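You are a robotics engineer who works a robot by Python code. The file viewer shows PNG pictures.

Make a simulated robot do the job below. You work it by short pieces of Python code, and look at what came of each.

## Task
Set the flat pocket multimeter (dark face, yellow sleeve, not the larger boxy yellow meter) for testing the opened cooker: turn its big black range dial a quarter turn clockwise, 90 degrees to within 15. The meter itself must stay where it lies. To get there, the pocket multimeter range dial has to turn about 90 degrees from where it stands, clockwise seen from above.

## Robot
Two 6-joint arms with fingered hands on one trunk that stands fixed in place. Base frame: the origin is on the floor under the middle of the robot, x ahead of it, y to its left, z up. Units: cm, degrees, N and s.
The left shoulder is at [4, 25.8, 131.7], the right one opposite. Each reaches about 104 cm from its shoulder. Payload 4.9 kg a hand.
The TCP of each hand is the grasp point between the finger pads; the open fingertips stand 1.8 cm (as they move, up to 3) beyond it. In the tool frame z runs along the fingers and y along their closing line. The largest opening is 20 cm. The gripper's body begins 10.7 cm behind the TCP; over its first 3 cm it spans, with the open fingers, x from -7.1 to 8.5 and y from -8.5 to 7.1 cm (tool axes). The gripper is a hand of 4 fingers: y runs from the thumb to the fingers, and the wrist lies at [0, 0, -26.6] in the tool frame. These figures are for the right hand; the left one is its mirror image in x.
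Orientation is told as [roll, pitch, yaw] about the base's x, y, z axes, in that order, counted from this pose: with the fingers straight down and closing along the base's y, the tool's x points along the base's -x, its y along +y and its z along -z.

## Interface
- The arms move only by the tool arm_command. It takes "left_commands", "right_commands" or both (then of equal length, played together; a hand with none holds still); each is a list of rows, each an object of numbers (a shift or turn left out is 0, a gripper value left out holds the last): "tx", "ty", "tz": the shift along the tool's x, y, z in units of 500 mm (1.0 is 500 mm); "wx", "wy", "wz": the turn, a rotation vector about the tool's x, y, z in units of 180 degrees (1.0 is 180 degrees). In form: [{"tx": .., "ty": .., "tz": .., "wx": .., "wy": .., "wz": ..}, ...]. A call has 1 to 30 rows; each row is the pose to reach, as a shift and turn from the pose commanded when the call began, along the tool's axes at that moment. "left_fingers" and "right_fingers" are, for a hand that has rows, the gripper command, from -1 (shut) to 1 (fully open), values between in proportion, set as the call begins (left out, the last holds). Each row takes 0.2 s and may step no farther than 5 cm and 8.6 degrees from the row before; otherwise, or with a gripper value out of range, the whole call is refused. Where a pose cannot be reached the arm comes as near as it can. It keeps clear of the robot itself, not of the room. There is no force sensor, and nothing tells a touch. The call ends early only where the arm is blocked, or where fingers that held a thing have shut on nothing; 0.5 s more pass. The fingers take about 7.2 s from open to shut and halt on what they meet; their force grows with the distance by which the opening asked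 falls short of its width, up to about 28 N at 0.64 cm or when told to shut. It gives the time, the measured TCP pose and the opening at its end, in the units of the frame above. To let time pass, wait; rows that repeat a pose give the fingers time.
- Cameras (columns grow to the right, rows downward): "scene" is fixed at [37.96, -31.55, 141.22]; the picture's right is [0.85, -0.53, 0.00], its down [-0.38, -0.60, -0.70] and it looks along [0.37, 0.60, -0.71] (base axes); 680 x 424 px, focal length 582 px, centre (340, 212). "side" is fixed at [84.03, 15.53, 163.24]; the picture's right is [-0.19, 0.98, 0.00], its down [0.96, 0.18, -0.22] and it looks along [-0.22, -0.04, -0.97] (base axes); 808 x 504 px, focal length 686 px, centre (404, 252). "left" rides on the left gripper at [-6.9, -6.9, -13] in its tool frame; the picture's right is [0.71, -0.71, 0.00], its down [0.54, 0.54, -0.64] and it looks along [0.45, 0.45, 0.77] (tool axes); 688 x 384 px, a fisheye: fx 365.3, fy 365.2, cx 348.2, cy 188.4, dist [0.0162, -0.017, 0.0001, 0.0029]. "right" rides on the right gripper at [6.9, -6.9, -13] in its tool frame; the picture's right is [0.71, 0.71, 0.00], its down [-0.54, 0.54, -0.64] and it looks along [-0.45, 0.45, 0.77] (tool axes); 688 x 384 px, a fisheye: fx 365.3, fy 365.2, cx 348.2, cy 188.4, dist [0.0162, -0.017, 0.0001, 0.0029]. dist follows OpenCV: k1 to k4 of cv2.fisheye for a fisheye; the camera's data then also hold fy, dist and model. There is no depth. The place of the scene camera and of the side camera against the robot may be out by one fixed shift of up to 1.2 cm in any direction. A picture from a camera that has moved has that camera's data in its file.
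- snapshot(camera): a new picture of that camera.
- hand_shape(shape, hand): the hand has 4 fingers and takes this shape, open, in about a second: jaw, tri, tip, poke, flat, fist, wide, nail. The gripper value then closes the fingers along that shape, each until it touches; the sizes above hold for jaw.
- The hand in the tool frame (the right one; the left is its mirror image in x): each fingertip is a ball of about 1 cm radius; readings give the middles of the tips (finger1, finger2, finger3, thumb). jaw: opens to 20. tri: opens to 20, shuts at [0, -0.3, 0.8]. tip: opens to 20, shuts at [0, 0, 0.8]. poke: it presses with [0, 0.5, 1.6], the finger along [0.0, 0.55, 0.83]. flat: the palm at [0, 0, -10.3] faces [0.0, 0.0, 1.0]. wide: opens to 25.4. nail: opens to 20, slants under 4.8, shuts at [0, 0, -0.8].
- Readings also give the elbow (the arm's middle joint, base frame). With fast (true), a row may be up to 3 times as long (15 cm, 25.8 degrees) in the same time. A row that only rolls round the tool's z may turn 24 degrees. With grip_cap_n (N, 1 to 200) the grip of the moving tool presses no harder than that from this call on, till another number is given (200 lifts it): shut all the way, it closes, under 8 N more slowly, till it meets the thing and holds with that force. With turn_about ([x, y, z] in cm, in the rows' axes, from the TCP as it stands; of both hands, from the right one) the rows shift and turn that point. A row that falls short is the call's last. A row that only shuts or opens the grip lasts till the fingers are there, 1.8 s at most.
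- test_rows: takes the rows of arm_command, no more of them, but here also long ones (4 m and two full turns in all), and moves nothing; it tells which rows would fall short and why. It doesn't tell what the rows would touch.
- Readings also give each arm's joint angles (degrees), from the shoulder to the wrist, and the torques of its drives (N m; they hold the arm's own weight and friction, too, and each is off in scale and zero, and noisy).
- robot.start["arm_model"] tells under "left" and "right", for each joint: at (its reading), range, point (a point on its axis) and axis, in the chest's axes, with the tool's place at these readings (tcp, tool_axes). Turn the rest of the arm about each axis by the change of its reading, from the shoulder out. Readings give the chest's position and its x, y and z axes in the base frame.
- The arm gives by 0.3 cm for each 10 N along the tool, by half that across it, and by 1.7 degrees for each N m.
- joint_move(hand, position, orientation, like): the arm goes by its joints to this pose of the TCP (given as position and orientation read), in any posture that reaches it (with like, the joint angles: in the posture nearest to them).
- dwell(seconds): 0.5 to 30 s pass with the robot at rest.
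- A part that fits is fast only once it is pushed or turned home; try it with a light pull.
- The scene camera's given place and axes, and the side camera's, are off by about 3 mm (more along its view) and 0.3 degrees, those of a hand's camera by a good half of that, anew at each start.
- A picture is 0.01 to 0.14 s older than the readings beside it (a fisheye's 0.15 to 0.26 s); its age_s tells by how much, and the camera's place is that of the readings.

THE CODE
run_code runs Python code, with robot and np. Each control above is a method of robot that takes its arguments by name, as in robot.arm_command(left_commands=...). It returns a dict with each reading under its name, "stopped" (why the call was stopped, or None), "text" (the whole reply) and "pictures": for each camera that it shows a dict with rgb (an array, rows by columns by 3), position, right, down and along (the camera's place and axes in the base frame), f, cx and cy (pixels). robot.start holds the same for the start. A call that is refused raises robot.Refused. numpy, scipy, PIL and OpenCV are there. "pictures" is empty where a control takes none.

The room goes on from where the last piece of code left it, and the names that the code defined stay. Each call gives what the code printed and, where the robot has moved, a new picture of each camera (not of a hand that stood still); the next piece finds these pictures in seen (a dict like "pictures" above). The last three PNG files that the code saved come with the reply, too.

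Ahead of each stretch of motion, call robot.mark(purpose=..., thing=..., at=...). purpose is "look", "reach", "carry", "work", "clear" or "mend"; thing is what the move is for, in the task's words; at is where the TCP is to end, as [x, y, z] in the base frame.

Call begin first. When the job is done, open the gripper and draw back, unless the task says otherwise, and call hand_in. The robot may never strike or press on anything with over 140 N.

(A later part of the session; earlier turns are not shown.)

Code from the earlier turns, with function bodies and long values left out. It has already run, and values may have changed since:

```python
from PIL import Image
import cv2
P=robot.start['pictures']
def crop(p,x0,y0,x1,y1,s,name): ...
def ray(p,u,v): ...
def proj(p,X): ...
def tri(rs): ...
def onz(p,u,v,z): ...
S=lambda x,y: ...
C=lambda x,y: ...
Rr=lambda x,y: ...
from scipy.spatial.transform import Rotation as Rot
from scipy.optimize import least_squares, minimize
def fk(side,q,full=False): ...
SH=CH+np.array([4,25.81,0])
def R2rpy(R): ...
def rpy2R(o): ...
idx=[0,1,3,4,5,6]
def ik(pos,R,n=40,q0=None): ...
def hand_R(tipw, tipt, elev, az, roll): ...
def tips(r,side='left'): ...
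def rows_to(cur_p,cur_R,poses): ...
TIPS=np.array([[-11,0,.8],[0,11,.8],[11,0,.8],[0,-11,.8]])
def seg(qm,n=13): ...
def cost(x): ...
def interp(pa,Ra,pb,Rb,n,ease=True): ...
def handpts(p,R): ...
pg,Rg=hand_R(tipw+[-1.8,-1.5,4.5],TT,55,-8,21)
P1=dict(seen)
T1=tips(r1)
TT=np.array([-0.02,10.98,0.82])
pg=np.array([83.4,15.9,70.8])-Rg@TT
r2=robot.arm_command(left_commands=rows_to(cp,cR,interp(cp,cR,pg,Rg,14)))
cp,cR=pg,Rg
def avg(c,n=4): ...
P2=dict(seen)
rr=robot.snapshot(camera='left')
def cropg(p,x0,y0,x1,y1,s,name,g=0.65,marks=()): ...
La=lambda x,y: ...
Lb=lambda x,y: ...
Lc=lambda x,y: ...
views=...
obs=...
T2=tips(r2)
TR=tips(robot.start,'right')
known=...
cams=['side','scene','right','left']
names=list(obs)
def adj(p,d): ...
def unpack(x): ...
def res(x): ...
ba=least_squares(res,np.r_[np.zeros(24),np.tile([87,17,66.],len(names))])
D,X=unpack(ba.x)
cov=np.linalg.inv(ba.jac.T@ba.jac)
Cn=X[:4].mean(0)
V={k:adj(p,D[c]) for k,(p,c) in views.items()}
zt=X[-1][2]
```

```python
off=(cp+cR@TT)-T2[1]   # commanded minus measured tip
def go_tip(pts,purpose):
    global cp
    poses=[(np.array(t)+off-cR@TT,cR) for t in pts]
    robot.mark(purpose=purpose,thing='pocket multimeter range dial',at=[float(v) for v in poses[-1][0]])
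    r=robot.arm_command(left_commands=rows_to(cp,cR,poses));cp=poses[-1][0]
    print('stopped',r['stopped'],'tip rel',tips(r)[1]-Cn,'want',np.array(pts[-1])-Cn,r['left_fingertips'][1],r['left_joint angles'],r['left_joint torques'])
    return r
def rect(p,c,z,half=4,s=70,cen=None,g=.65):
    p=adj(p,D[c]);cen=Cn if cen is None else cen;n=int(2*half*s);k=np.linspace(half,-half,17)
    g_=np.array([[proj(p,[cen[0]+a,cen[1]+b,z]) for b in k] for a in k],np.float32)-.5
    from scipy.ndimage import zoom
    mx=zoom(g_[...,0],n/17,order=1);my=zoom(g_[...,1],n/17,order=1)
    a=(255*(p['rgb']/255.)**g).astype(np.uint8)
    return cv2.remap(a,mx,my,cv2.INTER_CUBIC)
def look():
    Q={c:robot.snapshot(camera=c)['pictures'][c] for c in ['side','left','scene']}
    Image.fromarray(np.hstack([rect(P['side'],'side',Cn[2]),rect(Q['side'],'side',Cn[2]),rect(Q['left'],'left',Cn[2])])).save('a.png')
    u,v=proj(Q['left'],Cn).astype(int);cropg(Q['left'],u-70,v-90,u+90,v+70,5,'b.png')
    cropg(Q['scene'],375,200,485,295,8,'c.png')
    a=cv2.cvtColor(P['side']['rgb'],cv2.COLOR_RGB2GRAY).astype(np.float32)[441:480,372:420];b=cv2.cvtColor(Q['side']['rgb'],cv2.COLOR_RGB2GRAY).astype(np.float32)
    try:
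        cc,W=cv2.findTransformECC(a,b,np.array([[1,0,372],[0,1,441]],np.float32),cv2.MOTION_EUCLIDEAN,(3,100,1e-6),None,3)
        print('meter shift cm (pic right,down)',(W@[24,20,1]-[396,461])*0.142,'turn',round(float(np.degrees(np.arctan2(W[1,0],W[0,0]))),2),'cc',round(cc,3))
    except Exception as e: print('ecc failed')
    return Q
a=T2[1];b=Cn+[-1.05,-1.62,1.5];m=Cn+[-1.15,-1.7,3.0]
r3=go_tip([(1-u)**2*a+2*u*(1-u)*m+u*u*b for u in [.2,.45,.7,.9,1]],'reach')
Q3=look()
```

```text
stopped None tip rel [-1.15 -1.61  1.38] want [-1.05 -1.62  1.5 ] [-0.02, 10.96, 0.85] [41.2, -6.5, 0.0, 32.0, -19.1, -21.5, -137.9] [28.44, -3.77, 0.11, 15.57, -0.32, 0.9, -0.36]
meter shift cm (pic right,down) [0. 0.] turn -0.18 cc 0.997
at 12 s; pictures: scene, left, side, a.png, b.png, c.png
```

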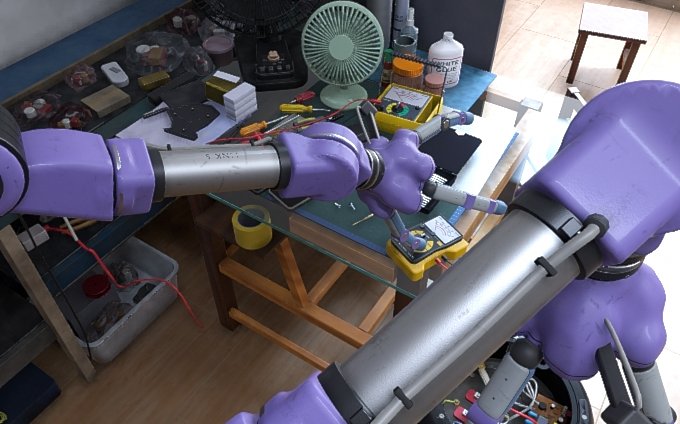

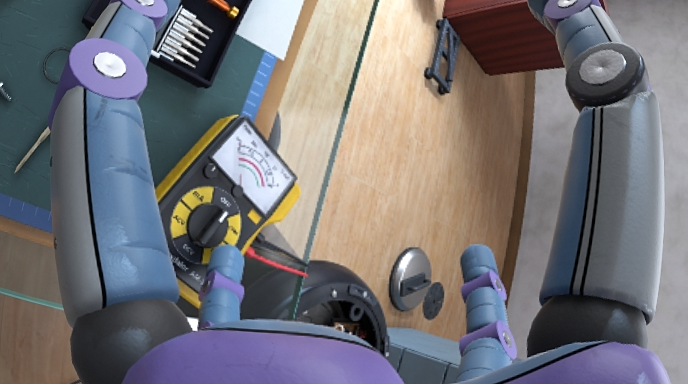

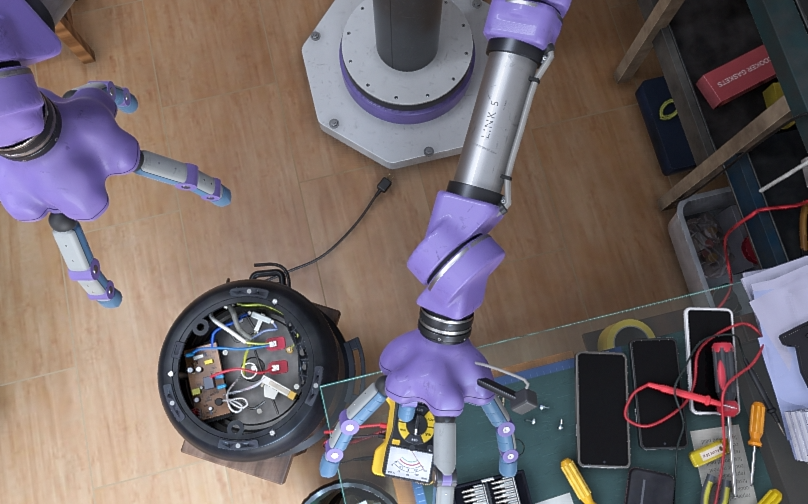

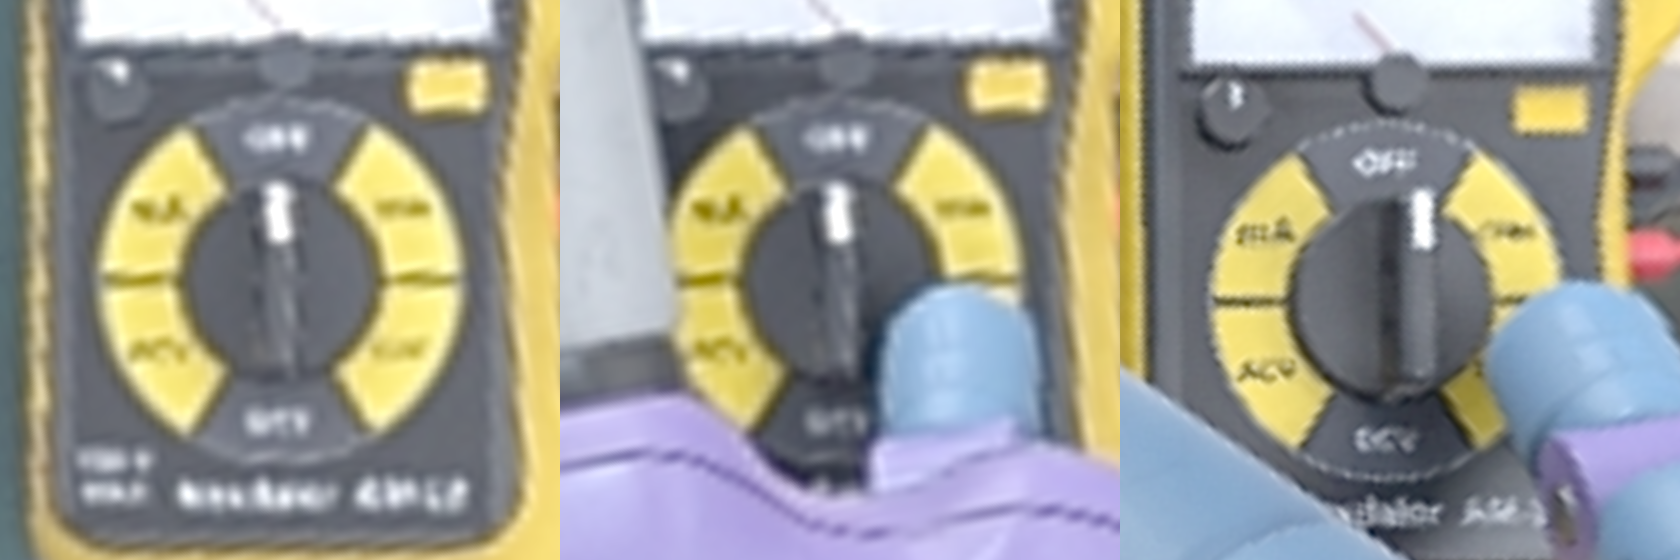

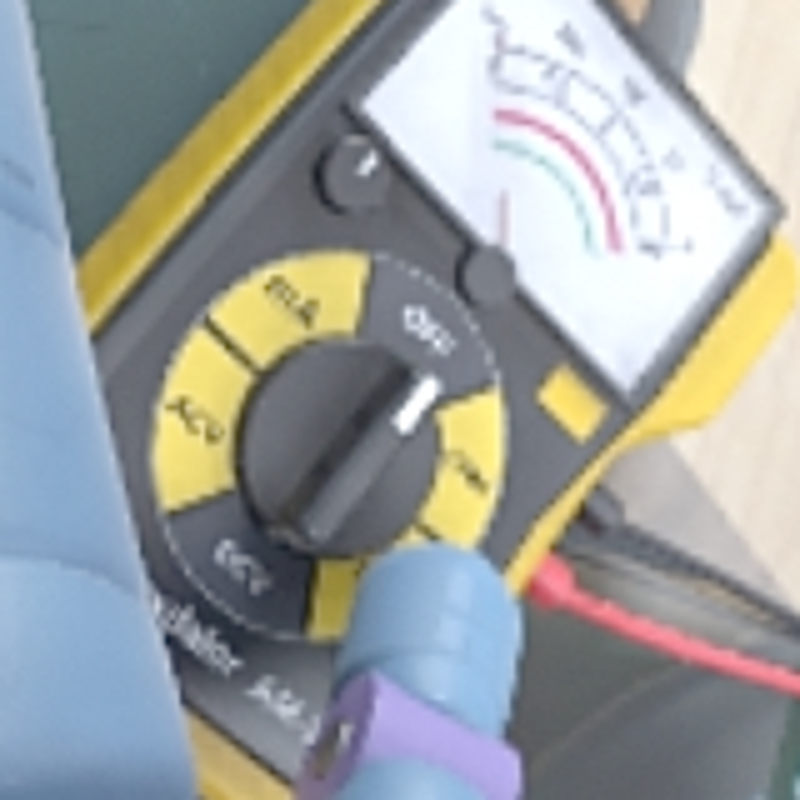

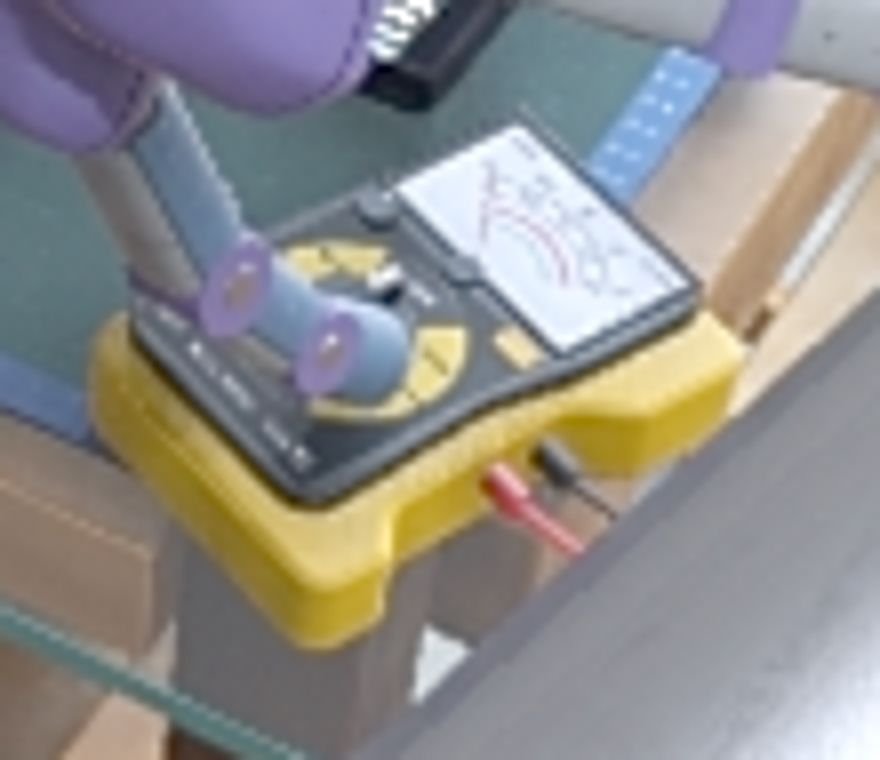

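```python
Q3=look()
```

```text
meter shift cm (pic right,down) [0. 0.] turn -0.17 cc 0.997
at 12 s; pictures: a.png, b.png, c.png
```

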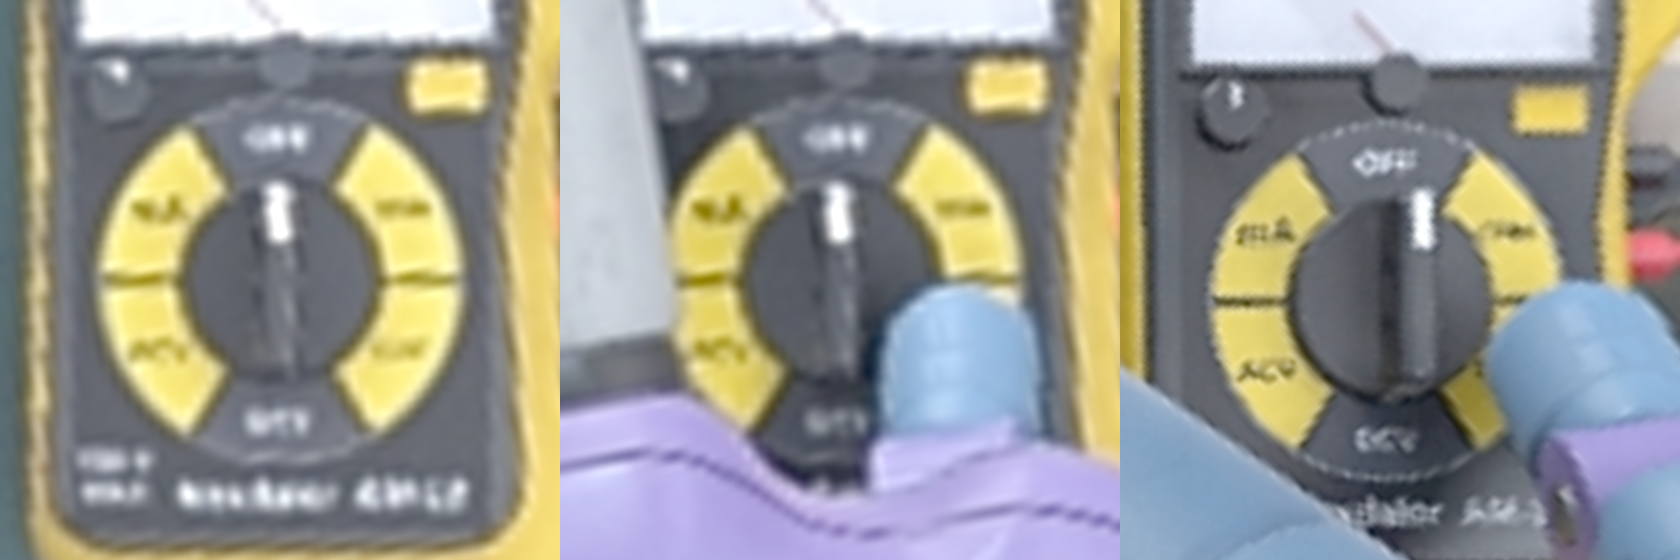

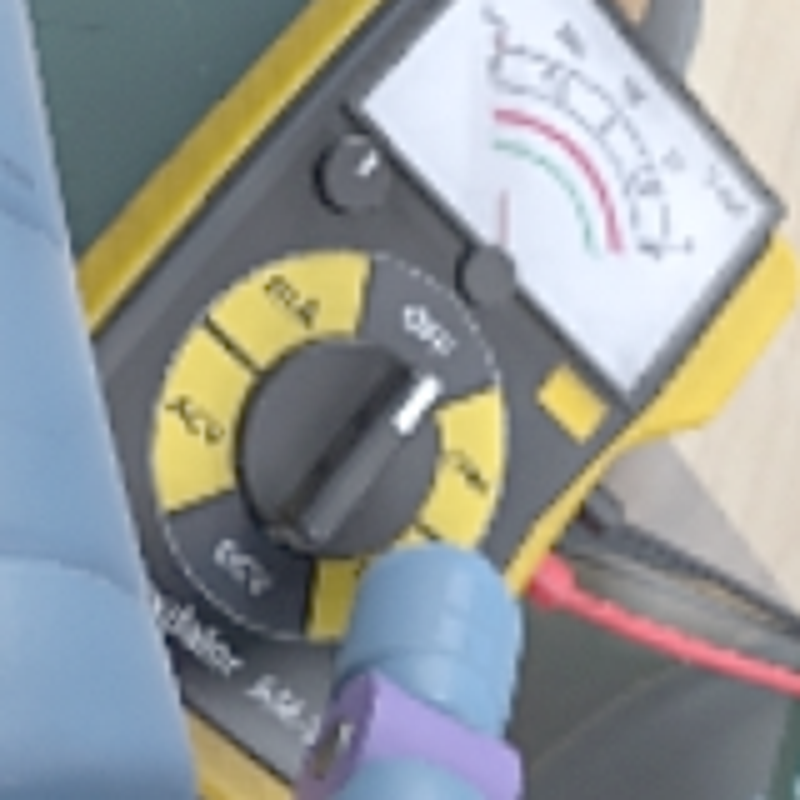

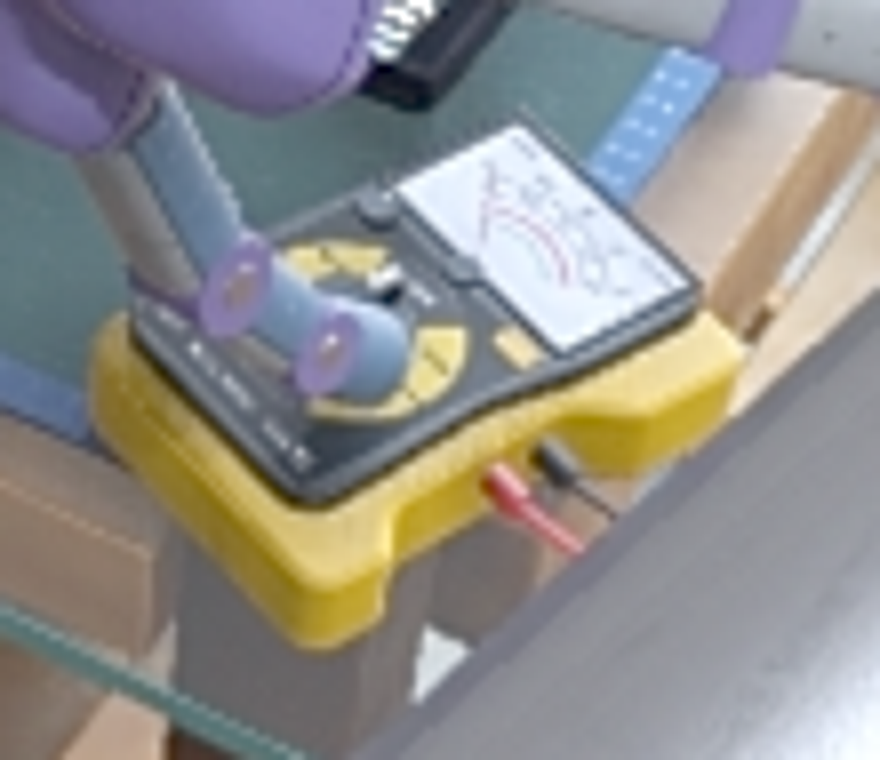

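```python
u,v=proj(Q3['left'],Cn).astype(int);Ld=lambda x,y:(u-70+x/5,v-90+y/5)
o3={'A1':Ld(370,253),'A2':Ld(165,514),'A3':Ld(308,637),'A4':Ld(499,389),'nl':Ld(356,106),'nr':Ld(626,393),'fr':Ld(778,212),'white':Ld(417,403)}
L3=adj(Q3['left'],D['left']);Xd=dict(zip(names,X))
for n in o3: print(n,proj(L3,Xd[n])-o3[n])
f=lambda d:np.r_[np.concatenate([(proj(adj(L3,d),Xd[n])-o3[n])/.4 for n in o3]),d[3:]/.4]
s=least_squares(f,np.zeros(6));print(s.x,s.cost)
L3b=adj(L3,s.x);Bm=lambda p:np.c_[p['right'],p['down'],p['along']]
tc=Bm(V['L2']).T@(T2[1]-V['L2']['position']);print('tip in cam',tc,Bm(L3).T@(tips(r3)[1]-L3['position']))
print('tip rel by PnP',L3b['position']+Bm(L3b)@tc-Cn)
us=proj(V['side'],Cn+[-1.1,-1.71,0])
Xt,e=tri([ray(L3b,226.7,260),ray(V['side'],*us),ray(V['scene'],375+364/8,200+352/8)]);print('tip rel by tri',Xt-Cn,e)
Xt,e=tri([ray(V['side'],*us),ray(V['scene'],375+364/8,200+352/8)]);print('tip rel by tri',Xt-Cn,e)
print(r3['left_position'],r3['left_orientation'],Q3['left']['position'],Q3['left']['position']-P2['left']['position'],np.degrees(Rot.from_matrix(Bm(Q3['left']).T@Bm(P2['left'])).as_rotvec()))
cropg(Q3['scene'],395,220,445,265,18,'c.png',marks=[(proj(V['scene'],Cn+[-1.1,-1.71,z]),(255,0,0)) for z in [0,1,1.5,2]])
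```

```text
A1 [ 4.45 -1.85]
A2 [ 3.64 -2.11]
A3 [ 5.15 -0.59]
A4 [ 5.09 -1.69]
nl [ 5.68 -2.56]
nr [ 5.6  -1.49]
fr [ 4.21 -2.02]
white [ 5.28 -1.67]
[ 0.54 -0.22 -0.19 -0.18 -0.26 -0.06] 10.33375281504841
tip in cam [-7.55  4.43 21.82] [-7.55  4.27 21.77]
tip rel by PnP [-1.04 -1.74  1.83]
tip rel by tri [-1.12 -1.74  1.73] [0.03, 0.03, 0.02]
tip rel by tri [-1.11 -1.72  1.68] [0.0, 0.0]
[89.95, 18.31, 76.62] [-55.3, 11.7, 99.6] [81.69 26.38 87.9 ] [ 1.18 -0.57 -3.6 ] [0.02 0.07 0.04]
at 12 s; pictures: c.png
```

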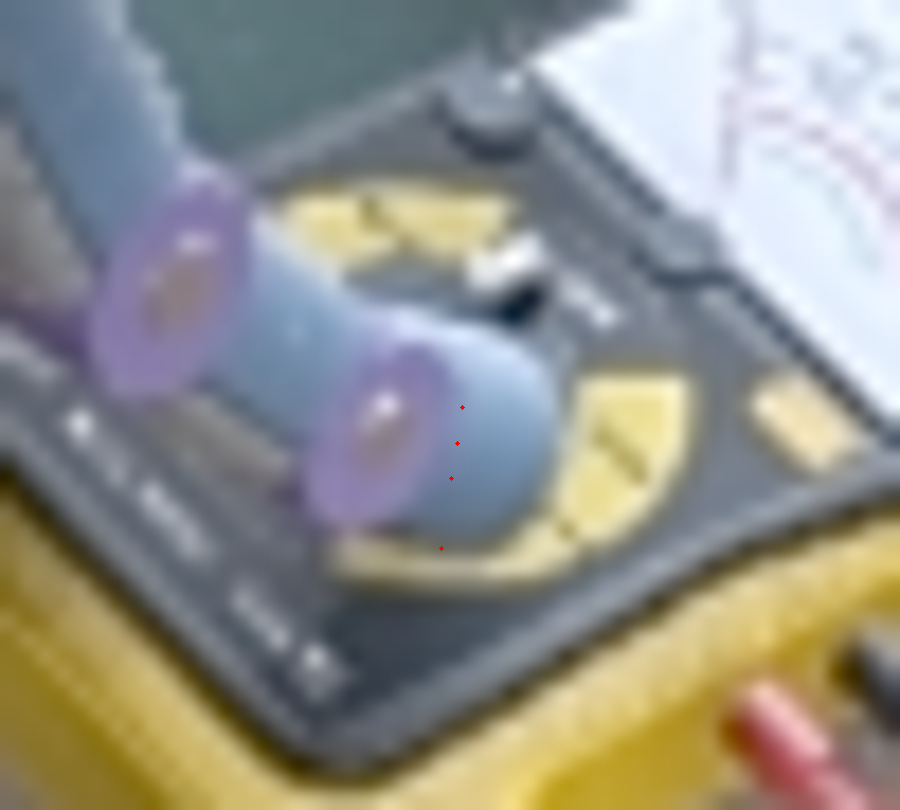

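```python
off=off+np.array([.05,.10,-.18])
def arc(th,r=1.05,s=1.3,z=1.45):
    return Cn+Rot.from_euler('z',-th,degrees=True).apply([-r,-s,z])
r4=go_tip([arc(-4,z=1.5),arc(2),arc(8),arc(14),arc(20),arc(25)],'work')
Q4=look()
```

```text
stopped None tip rel [-1.47 -0.82  1.11] want [-1.5  -0.73  1.45] [0.07, 11.03, 0.84] [40.1, -5.7, 0.0, 33.7, -16.0, -21.7, -140.5] [27.84, -2.88, 0.46, 15.81, -0.4, 0.68, -0.43]
meter shift cm (pic right,down) [ 0.17 -0.09] turn 2.11 cc 0.994
at 14 s; pictures: scene, left, side, a.png, b.png, c.png
```

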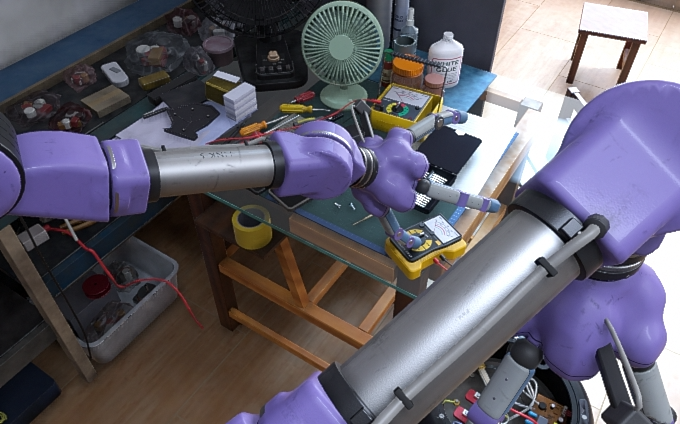

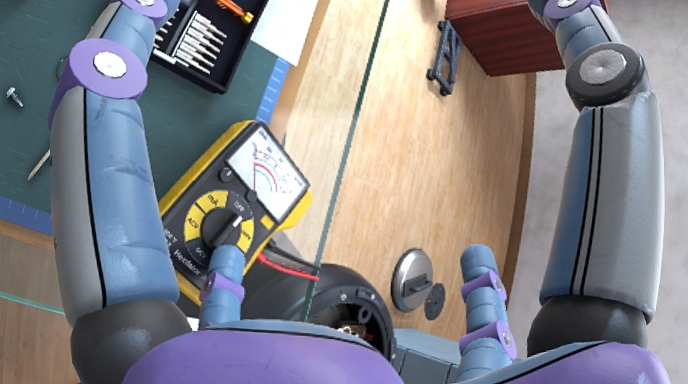

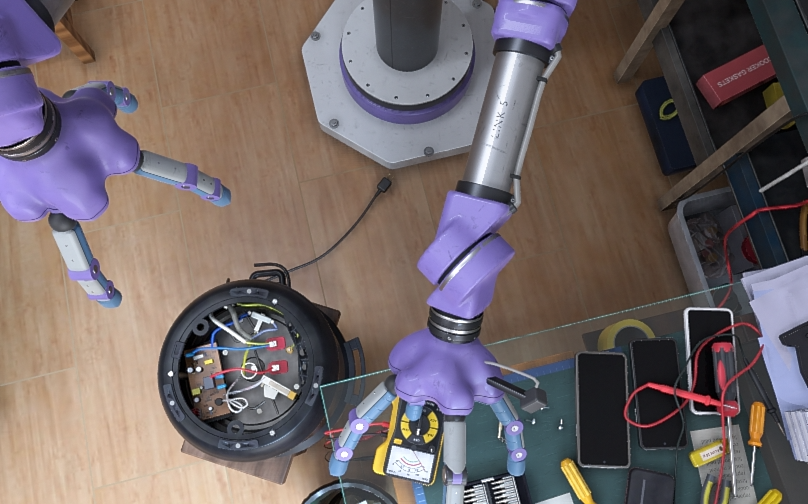

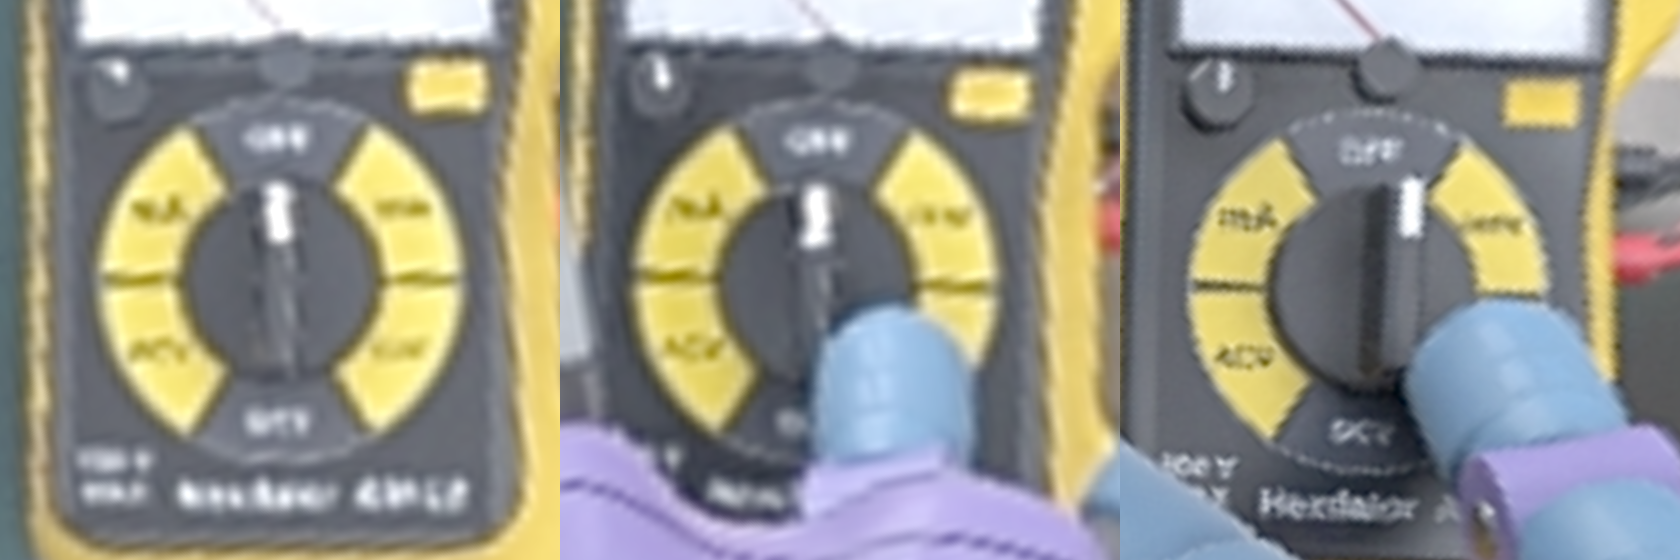

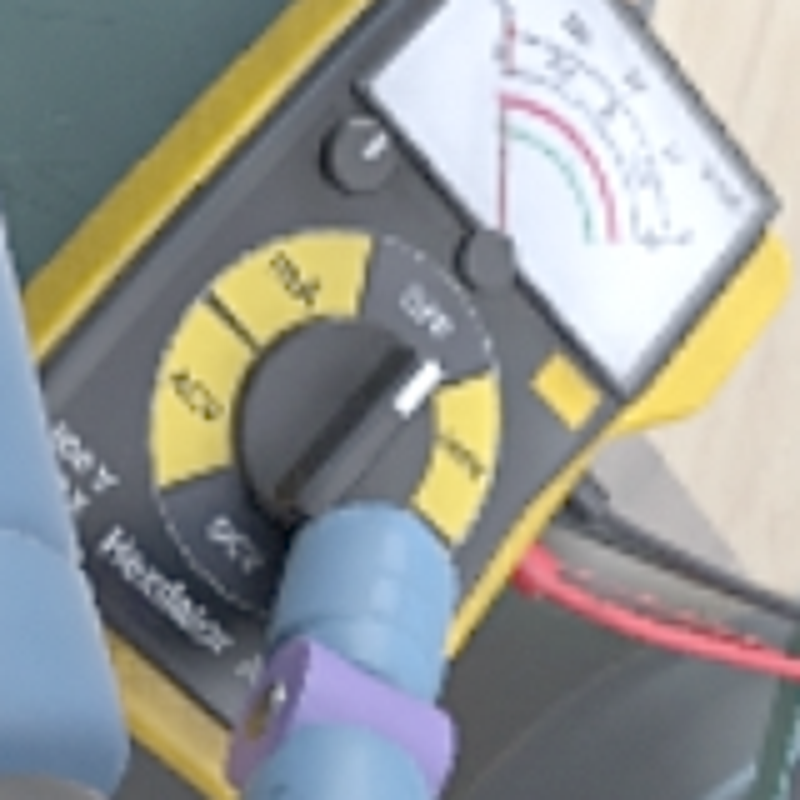

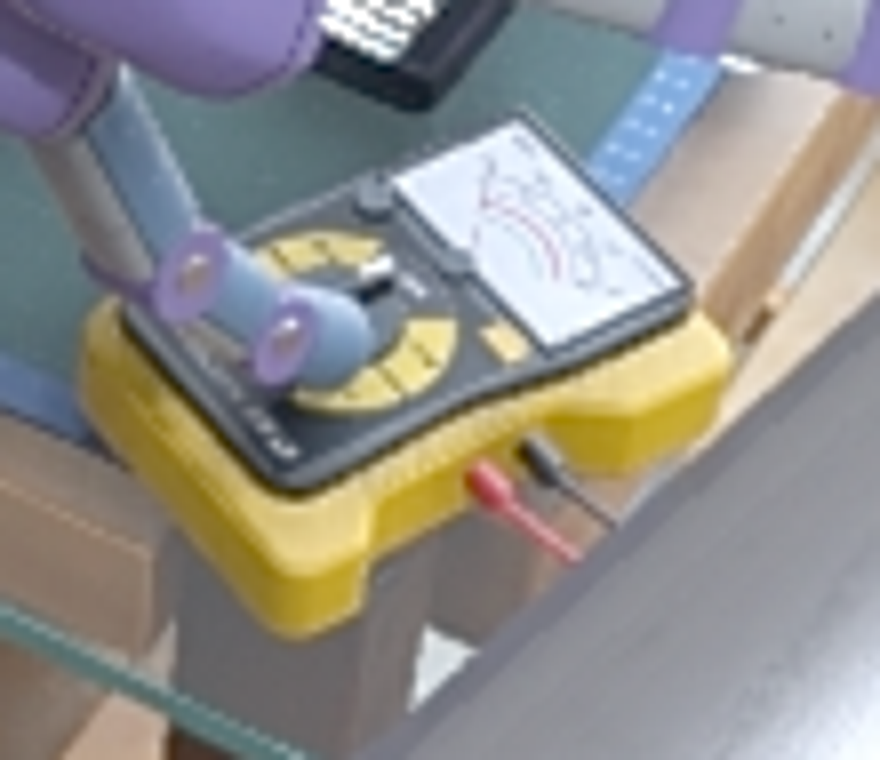

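```python
qn=np.array(r4['left_joint angles'])
def ikfree(pos,R,q0):
    def f(x):
        q=np.zeros(7);q[idx]=x;p,Rq=fk('left',q)
        return np.r_[p-pos,30*Rot.from_matrix(Rq@R.T).as_rotvec()]
    r=least_squares(f,np.array(q0)[idx],max_nfev=200);q=np.zeros(7);q[idx]=r.x;return q,r.cost
print(ikfree(cp,cR,qn),qn,fk('left',qn)[0]-cp)
tw=Cn+[-1,.6,2]
for e in [46,52,57]:
  for roll in [40,20,0]:
    print('elev',e,'roll',roll)
    for az in [24,15,5,-6,-17,-27]:
        p,R=hand_R(tw,TT,e,az,roll);W=p-26.57*R[:,2]
        if np.linalg.norm(W-SH)>77.2: continue
        q,c=ikfree(p,R,qn);print('   az',az,q,round(np.linalg.norm(W-SH),1),'f1',p+R@TIPS[0])
```

```text
(array([  39.73,   -5.66,    0.  ,   34.45,  -14.49,  -22.27, -141.8 ]), np.float64(1.8280832783210494e-26)) [  40.1   -5.7    0.    33.7  -16.   -21.7 -140.5] [0.13 0.03 0.02]
elev 46 roll 40
   az 24 [ 45.12 -12.57   0.    19.98 -68.24 -55.03 -37.29] 77.1 f1 [76.74 30.44 71.38]
   az 15 [ 37.21 -10.78   0.    34.3  -64.54 -44.29 -54.76] 75.6 f1 [78.83 31.57 71.38]
   az 5 [ 33.69  -8.22   0.    40.78 -57.12 -32.74 -72.55] 74.6 f1 [81.33 32.42 71.38]
   az -6 [ 32.73  -5.03   0.    42.9  -39.14 -21.57 -98.93] 74.2 f1 [84.2  32.84 71.38]
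   az -17 [  34.34   -1.78    0.     40.6     1.73  -14.98 -145.2 ] 74.6 f1 [87.1  32.71 71.38]
   az -27 [  38.41    0.91    0.     33.86   50.18  -17.48 -194.88] 75.7 f1 [89.67 32.11 71.38]
elev 46 roll 20
   az 24 [ 45.12 -12.57   0.    19.97 -75.88 -47.45 -54.16] 77.1 f1 [80.54 30.88 74.91]
   az 15 [ 37.21 -10.78   0.    34.3  -70.39 -35.92 -72.7 ] 75.6 f1 [82.65 31.4  74.91]
   az 5 [ 33.69  -8.22   0.    40.78 -59.27 -24.11 -93.49] 74.6 f1 [85.06 31.6  74.91]
   az -6 [  32.73   -5.03    0.     42.9   -26.82  -14.13 -133.15] 74.2 f1 [87.71 31.32 74.91]
   az -17 [  34.34   -1.78    0.     40.6    35.78  -14.22 -197.44] 74.6 f1 [90.25 30.54 74.91]
   az -27 [  38.41    0.92    0.     33.85   71.12  -22.85 -230.79] 75.7 f1 [92.4  29.43 74.91]
elev 46 roll 0
   az 24 [ 45.13 -12.57   0.    19.97 -81.47 -39.04 -72.5 ] 77.1 f1 [84.56 29.59 77.94]
   az 15 [ 37.21 -10.78   0.    34.29 -72.26 -27.28 -93.96] 75.6 f1 [86.42 29.5  77.94]
   az 5 [  33.69   -8.22    0.     40.78  -51.33  -16.22 -123.63] 74.6 f1 [88.45 29.07 77.94]
   az -6 [  32.73   -5.03    0.     42.91   10.03  -11.72 -189.15] 74.2 f1 [90.55 28.19 77.94]
   az -17 [  34.34   -1.78    0.     40.6    59.26  -19.96 -235.9 ] 74.6 f1 [92.44 26.93 77.94]
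   az -27 [  38.41    0.92    0.     33.85   79.94  -30.91 -253.47] 75.7 f1 [93.93 25.49 77.94]
elev 52 roll 40
   az 15 [ 42.06 -10.07   0.    29.4  -54.16 -46.26 -62.37] 76.2 f1 [79.19 31.66 71.61]
   az 5 [ 38.37  -7.85   0.    36.24 -45.58 -36.72 -81.36] 75.3 f1 [81.7  32.45 71.61]
   az -6 [  37.36   -5.1     0.     38.39  -28.99  -27.59 -106.51] 75.0 f1 [84.57 32.8  71.61]
   az -17 [  38.92   -2.29    0.     36.04   -0.59  -21.77 -141.05] 75.4 f1 [87.46 32.6  71.61]
   az -27 [  43.1     0.07    0.     28.91   33.75  -21.15 -179.07] 76.3 f1 [90.   31.94 71.61]
elev 52 roll 20
   az 15 [ 42.07 -10.07   0.    29.4  -58.04 -37.61 -82.15] 76.2 f1 [83.35 31.59 74.73]
   az 5 [  38.37   -7.85    0.     36.23  -44.67  -28.24 -105.  ] 75.3 f1 [85.78 31.66 74.73]
   az -6 [  37.36   -5.1     0.     38.39  -17.65  -20.86 -139.08] 75.0 f1 [88.43 31.24 74.73]
   az -17 [  38.92   -2.28    0.     36.04   22.46  -19.82 -182.57] 75.4 f1 [90.94 30.33 74.73]
   az -27 [  43.11    0.07    0.     28.9    54.85  -24.61 -215.81] 76.3 f1 [93.04 29.1  74.73]
elev 52 roll 0
   az 15 [  42.07  -10.07    0.     29.39  -56.91  -29.16 -105.96] 76.2 f1 [87.41 29.77 77.42]
   az 5 [  38.37   -7.85    0.     36.24  -34.14  -21.36 -136.86] 75.3 f1 [89.46 29.16 77.42]
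   az -6 [  37.36   -5.09    0.     38.39    6.37  -18.67 -181.77] 75.0 f1 [91.56 28.09 77.42]
   az -17 [  38.92   -2.28    0.     36.04   44.07  -23.75 -219.67] 75.4 f1 [93.42 26.63 77.42]
   az -27 [  43.11    0.07    0.     28.9    66.79  -31.78 -241.7 ] 76.3 f1 [94.84 25.03 77.42]
elev 57 roll 40
   az 15 [ 48.87  -9.35   0.    19.83 -48.69 -46.88 -64.81] 77.1 f1 [79.51 31.75 71.76]
   az 5 [ 43.88  -7.46   0.    29.14 -39.33 -39.35 -85.08] 76.3 f1 [82.03 32.48 71.76]
   az -6 [  42.67   -5.1     0.     31.64  -24.73  -31.41 -108.85] 76.0 f1 [84.9  32.77 71.76]
   az -17 [  44.36   -2.69    0.     28.91   -2.39  -25.51 -138.46] 76.3 f1 [87.77 32.5  71.76]
   az -27 [  49.92   -0.65    0.     18.94   26.04  -21.85 -173.06] 77.1 f1 [90.29 31.79 71.76]
elev 57 roll 20
   az 15 [ 48.87  -9.35   0.    19.82 -51.96 -38.18 -85.13] 77.1 f1 [83.91 31.74 74.53]
   az 5 [  43.88   -7.46    0.     29.14  -37.43  -31.03 -109.49] 76.3 f1 [86.37 31.71 74.53]
   az -6 [  42.67   -5.1     0.     31.64  -14.44  -24.94 -140.07] 76.0 f1 [89.01 31.18 74.53]
   az -17 [  44.36   -2.69    0.     28.91   16.91  -23.05 -176.33] 76.3 f1 [91.5  30.16 74.53]
   az -27 [  49.93   -0.65    0.     18.94   47.43  -24.51 -210.45] 77.1 f1 [93.56 28.84 74.53]
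elev 57 roll 0
   az 15 [  48.87   -9.35    0.     19.81  -49.97  -29.86 -109.62] 77.1 f1 [88.19 29.97 76.91]
   az 5 [  43.89   -7.46    0.     29.14  -26.82  -24.63 -140.99] 76.3 f1 [90.27 29.23 76.91]
   az -6 [  42.67   -5.1     0.     31.64    5.46  -22.73 -178.42] 76.0 f1 [92.36 28.   76.91]
   az -17 [  44.37   -2.69    0.     28.91   36.94  -26.11 -212.08] 76.3 f1 [94.19 26.4  76.91]
   az -27 [  49.93   -0.65    0.     18.93   60.58  -31.26 -237.68] 77.1 f1 [95.56 24.66 76.91]
at 14 s; pictures: none, as the robot has not moved
```

```python
C2=Cn+[-.02,.35,0]
r5=go_tip([C2+[-1.15,-1.32,1.5],C2+[-.75,-1.4,1.5],C2+[-.5,-1.42,1.35],C2+[-.5,-1.42,1.1],C2+[-.5,-1.42,.9]],'work')
Q5=look()
def jac(q):
    J=np.zeros((3,7))
    p,R=fk('left',q);t=p+R@TT
    for i in idx:
        d=np.array(q,float);d[i]+=.01;p,R=fk('left',d);J[:,i]=(p+R@TT-t)/np.radians(.01)/100
    return J
print(jac(r5['left_joint angles']));print(r5['left_position'],r5['left_orientation'],cp,R2rpy(cR))
```

```text
stopped None tip rel [-0.66 -0.91  0.92] want [-0.52 -1.07  0.9 ] [-0.09, 10.85, 0.8] [46.3, -5.6, 0.0, 22.7, -20.1, -18.2, -137.4] [25.88, -3.28, -0.33, 12.95, -0.32, 0.78, -0.19]
meter shift cm (pic right,down) [0.14 0.52] turn 2.47 cc 0.993
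[[ 0.65  0.07  0.    0.42 -0.01  0.19  0.02]
 [ 0.    1.04  0.    0.01 -0.17 -0.16 -0.11]
 [ 0.81 -0.07  0.    0.52  0.01  0.14  0.02]]
[90.68, 18.93, 75.91] [-53.8, 11.7, 99.6] [90.56 18.94 75.83] [-55.07  11.86  99.46]
at 15 s; pictures: scene, left, side, a.png, b.png, c.png
```

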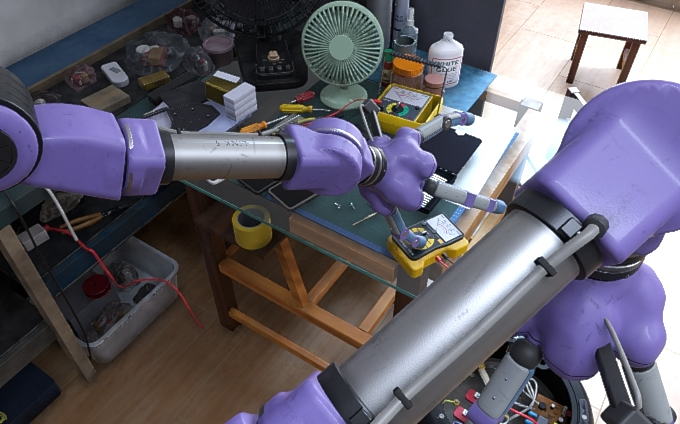

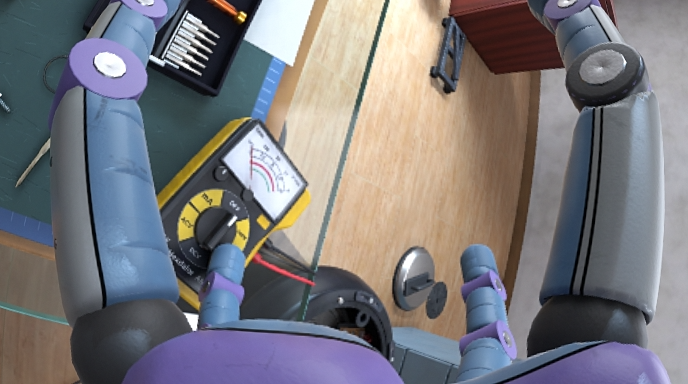

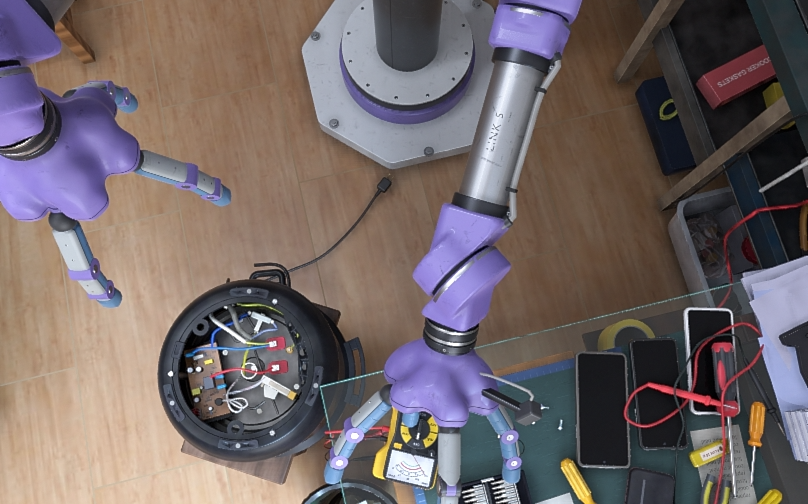

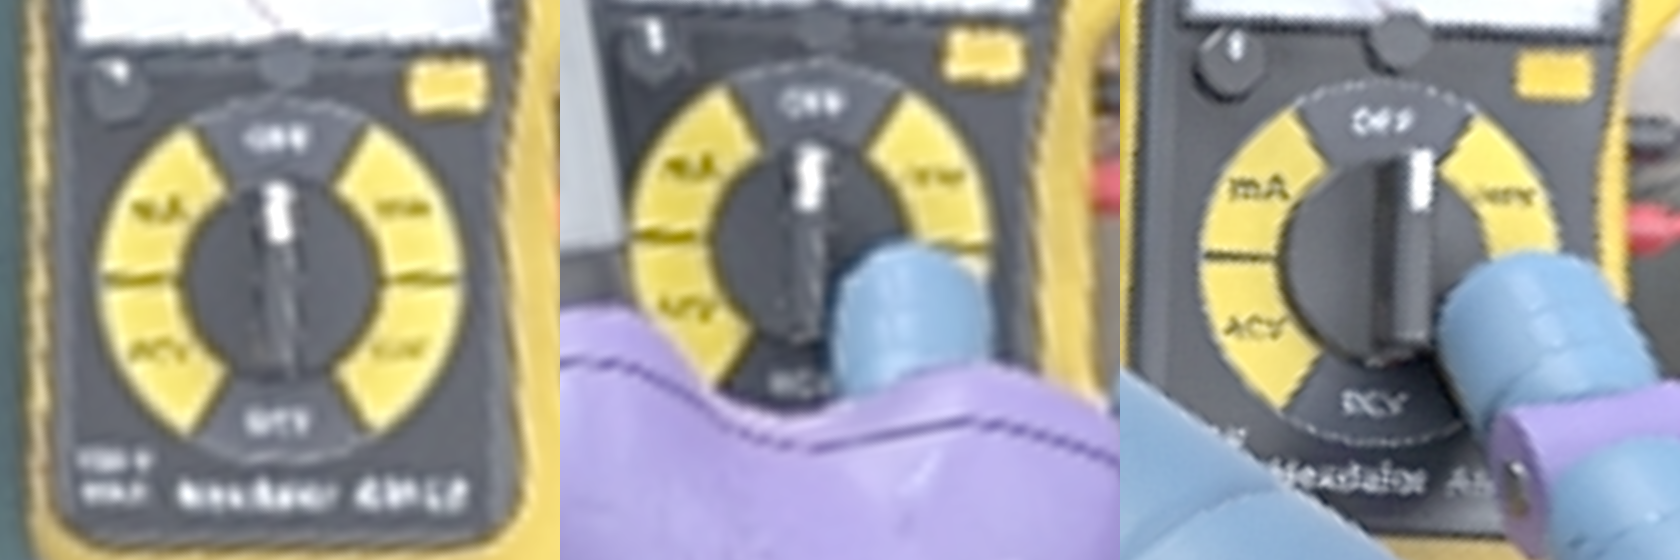

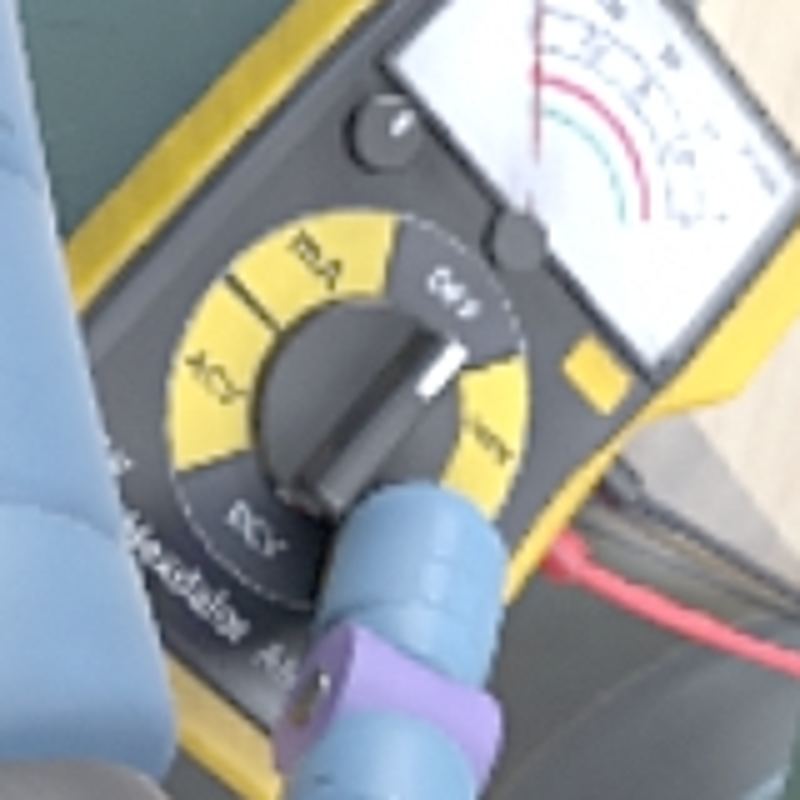

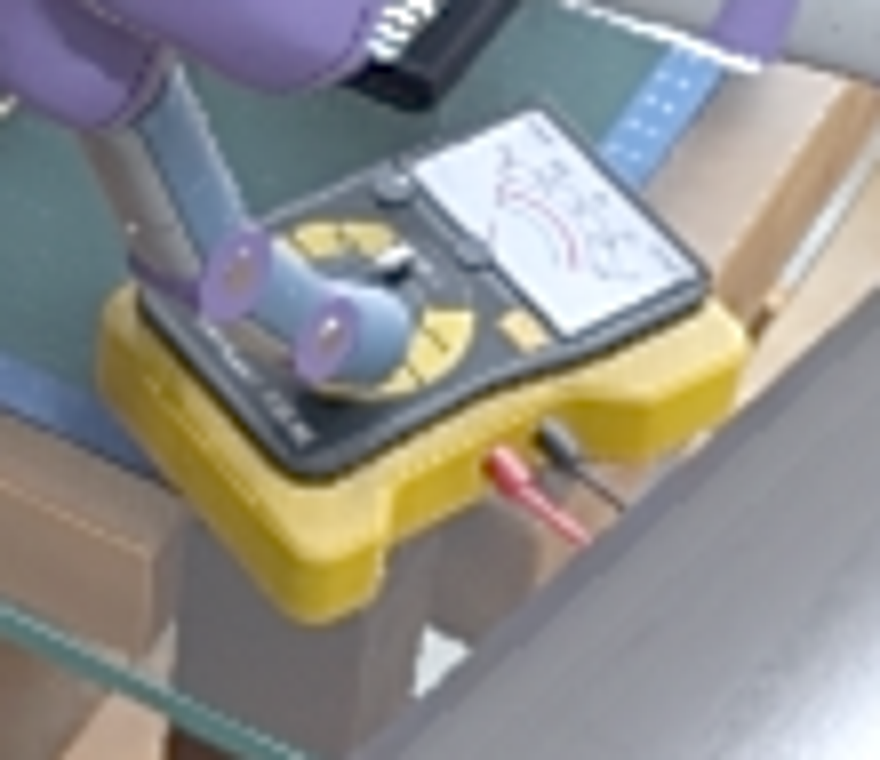

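```python
print('ik of command',ikfree(cp,cR,qn),r5['left_joint angles'])
def pnp(Q,pts):
    u,v=proj(Q['left'],Cn).astype(int);o={k:np.array([u-70+x/5,v-90+y/5]) for k,(x,y) in pts.items()}
    L=adj(Q['left'],D['left'])
    def mv(d,Xi): return Cn+d[:3]+Rot.from_rotvec(np.radians(d[3:])).apply(Xi-Cn)
    s=least_squares(lambda d:np.r_[np.concatenate([(proj(L,mv(d,Xd[n]))-o[n])/.4 for n in o]),d[3:5]/.7],np.zeros(6))
    tip=L['position']+Bm(L)@tc
    print('meter',s.x,'cost',round(s.cost,1),'tip in meter frame',Rot.from_rotvec(np.radians(s.x[3:])).inv().apply(tip-Cn-s.x[:3]))
pnp(Q3,{'A1':(370,253),'A2':(165,514),'A3':(308,637),'A4':(499,389),'nl':(358,106),'nr':(626,393),'fr':(776,212),'white':(417,403)})
pnp(Q4,{'A1':(372,234),'A2':(160,488),'A4':(496,374),'nl':(366,87),'nr':(624,393),'fr':(773,210),'white':(417,388)})
pnp(Q5,{'A1':(397,214),'A2':(175,473),'A4':(523,354),'nl':(386,63),'nr':(650,367),'white':(440,369)})
for Q,xy,n in [(Q4,[-1.44,-.79],'a.png'),(Q5,[-.52,-1.04],'b.png')]:
    cropg(Q['scene'],395,220,445,265,18,n,marks=[(proj(V['scene'],Cn+[*xy,z]),(255,0,0)) for z in [0,1,1.5,2]])
QR=robot.snapshot(camera='right')['pictures']['right']
cropg(QR,345,230,415,290,14,'c.png',marks=[(proj(V['right'],Cn+[-.52,-1.04,z]),(255,0,0)) for z in [0,1,1.5,2]])
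```

```text
ik of command (array([  44.93,   -5.7 ,    0.  ,   24.5 ,  -22.35,  -17.31, -135.74]), np.float64(2.883304058778915e-19)) [46.3, -5.6, 0.0, 22.7, -20.1, -18.2, -137.4]
meter [-0.2  -0.02 -0.51  0.15 -0.43  0.12] cost 6.9 tip in meter frame [-1.05 -1.72  1.88]
meter [-0.18  0.43 -0.01 -0.64  0.07 -2.51] cost 11.4 tip in meter frame [-1.26 -1.16  1.12]
meter [ 0.27  0.24 -0.15 -0.13  0.5  -1.89] cost 6.6 tip in meter frame [-1.01 -1.51  1.07]
at 15 s; pictures: a.png, b.png, c.png
```

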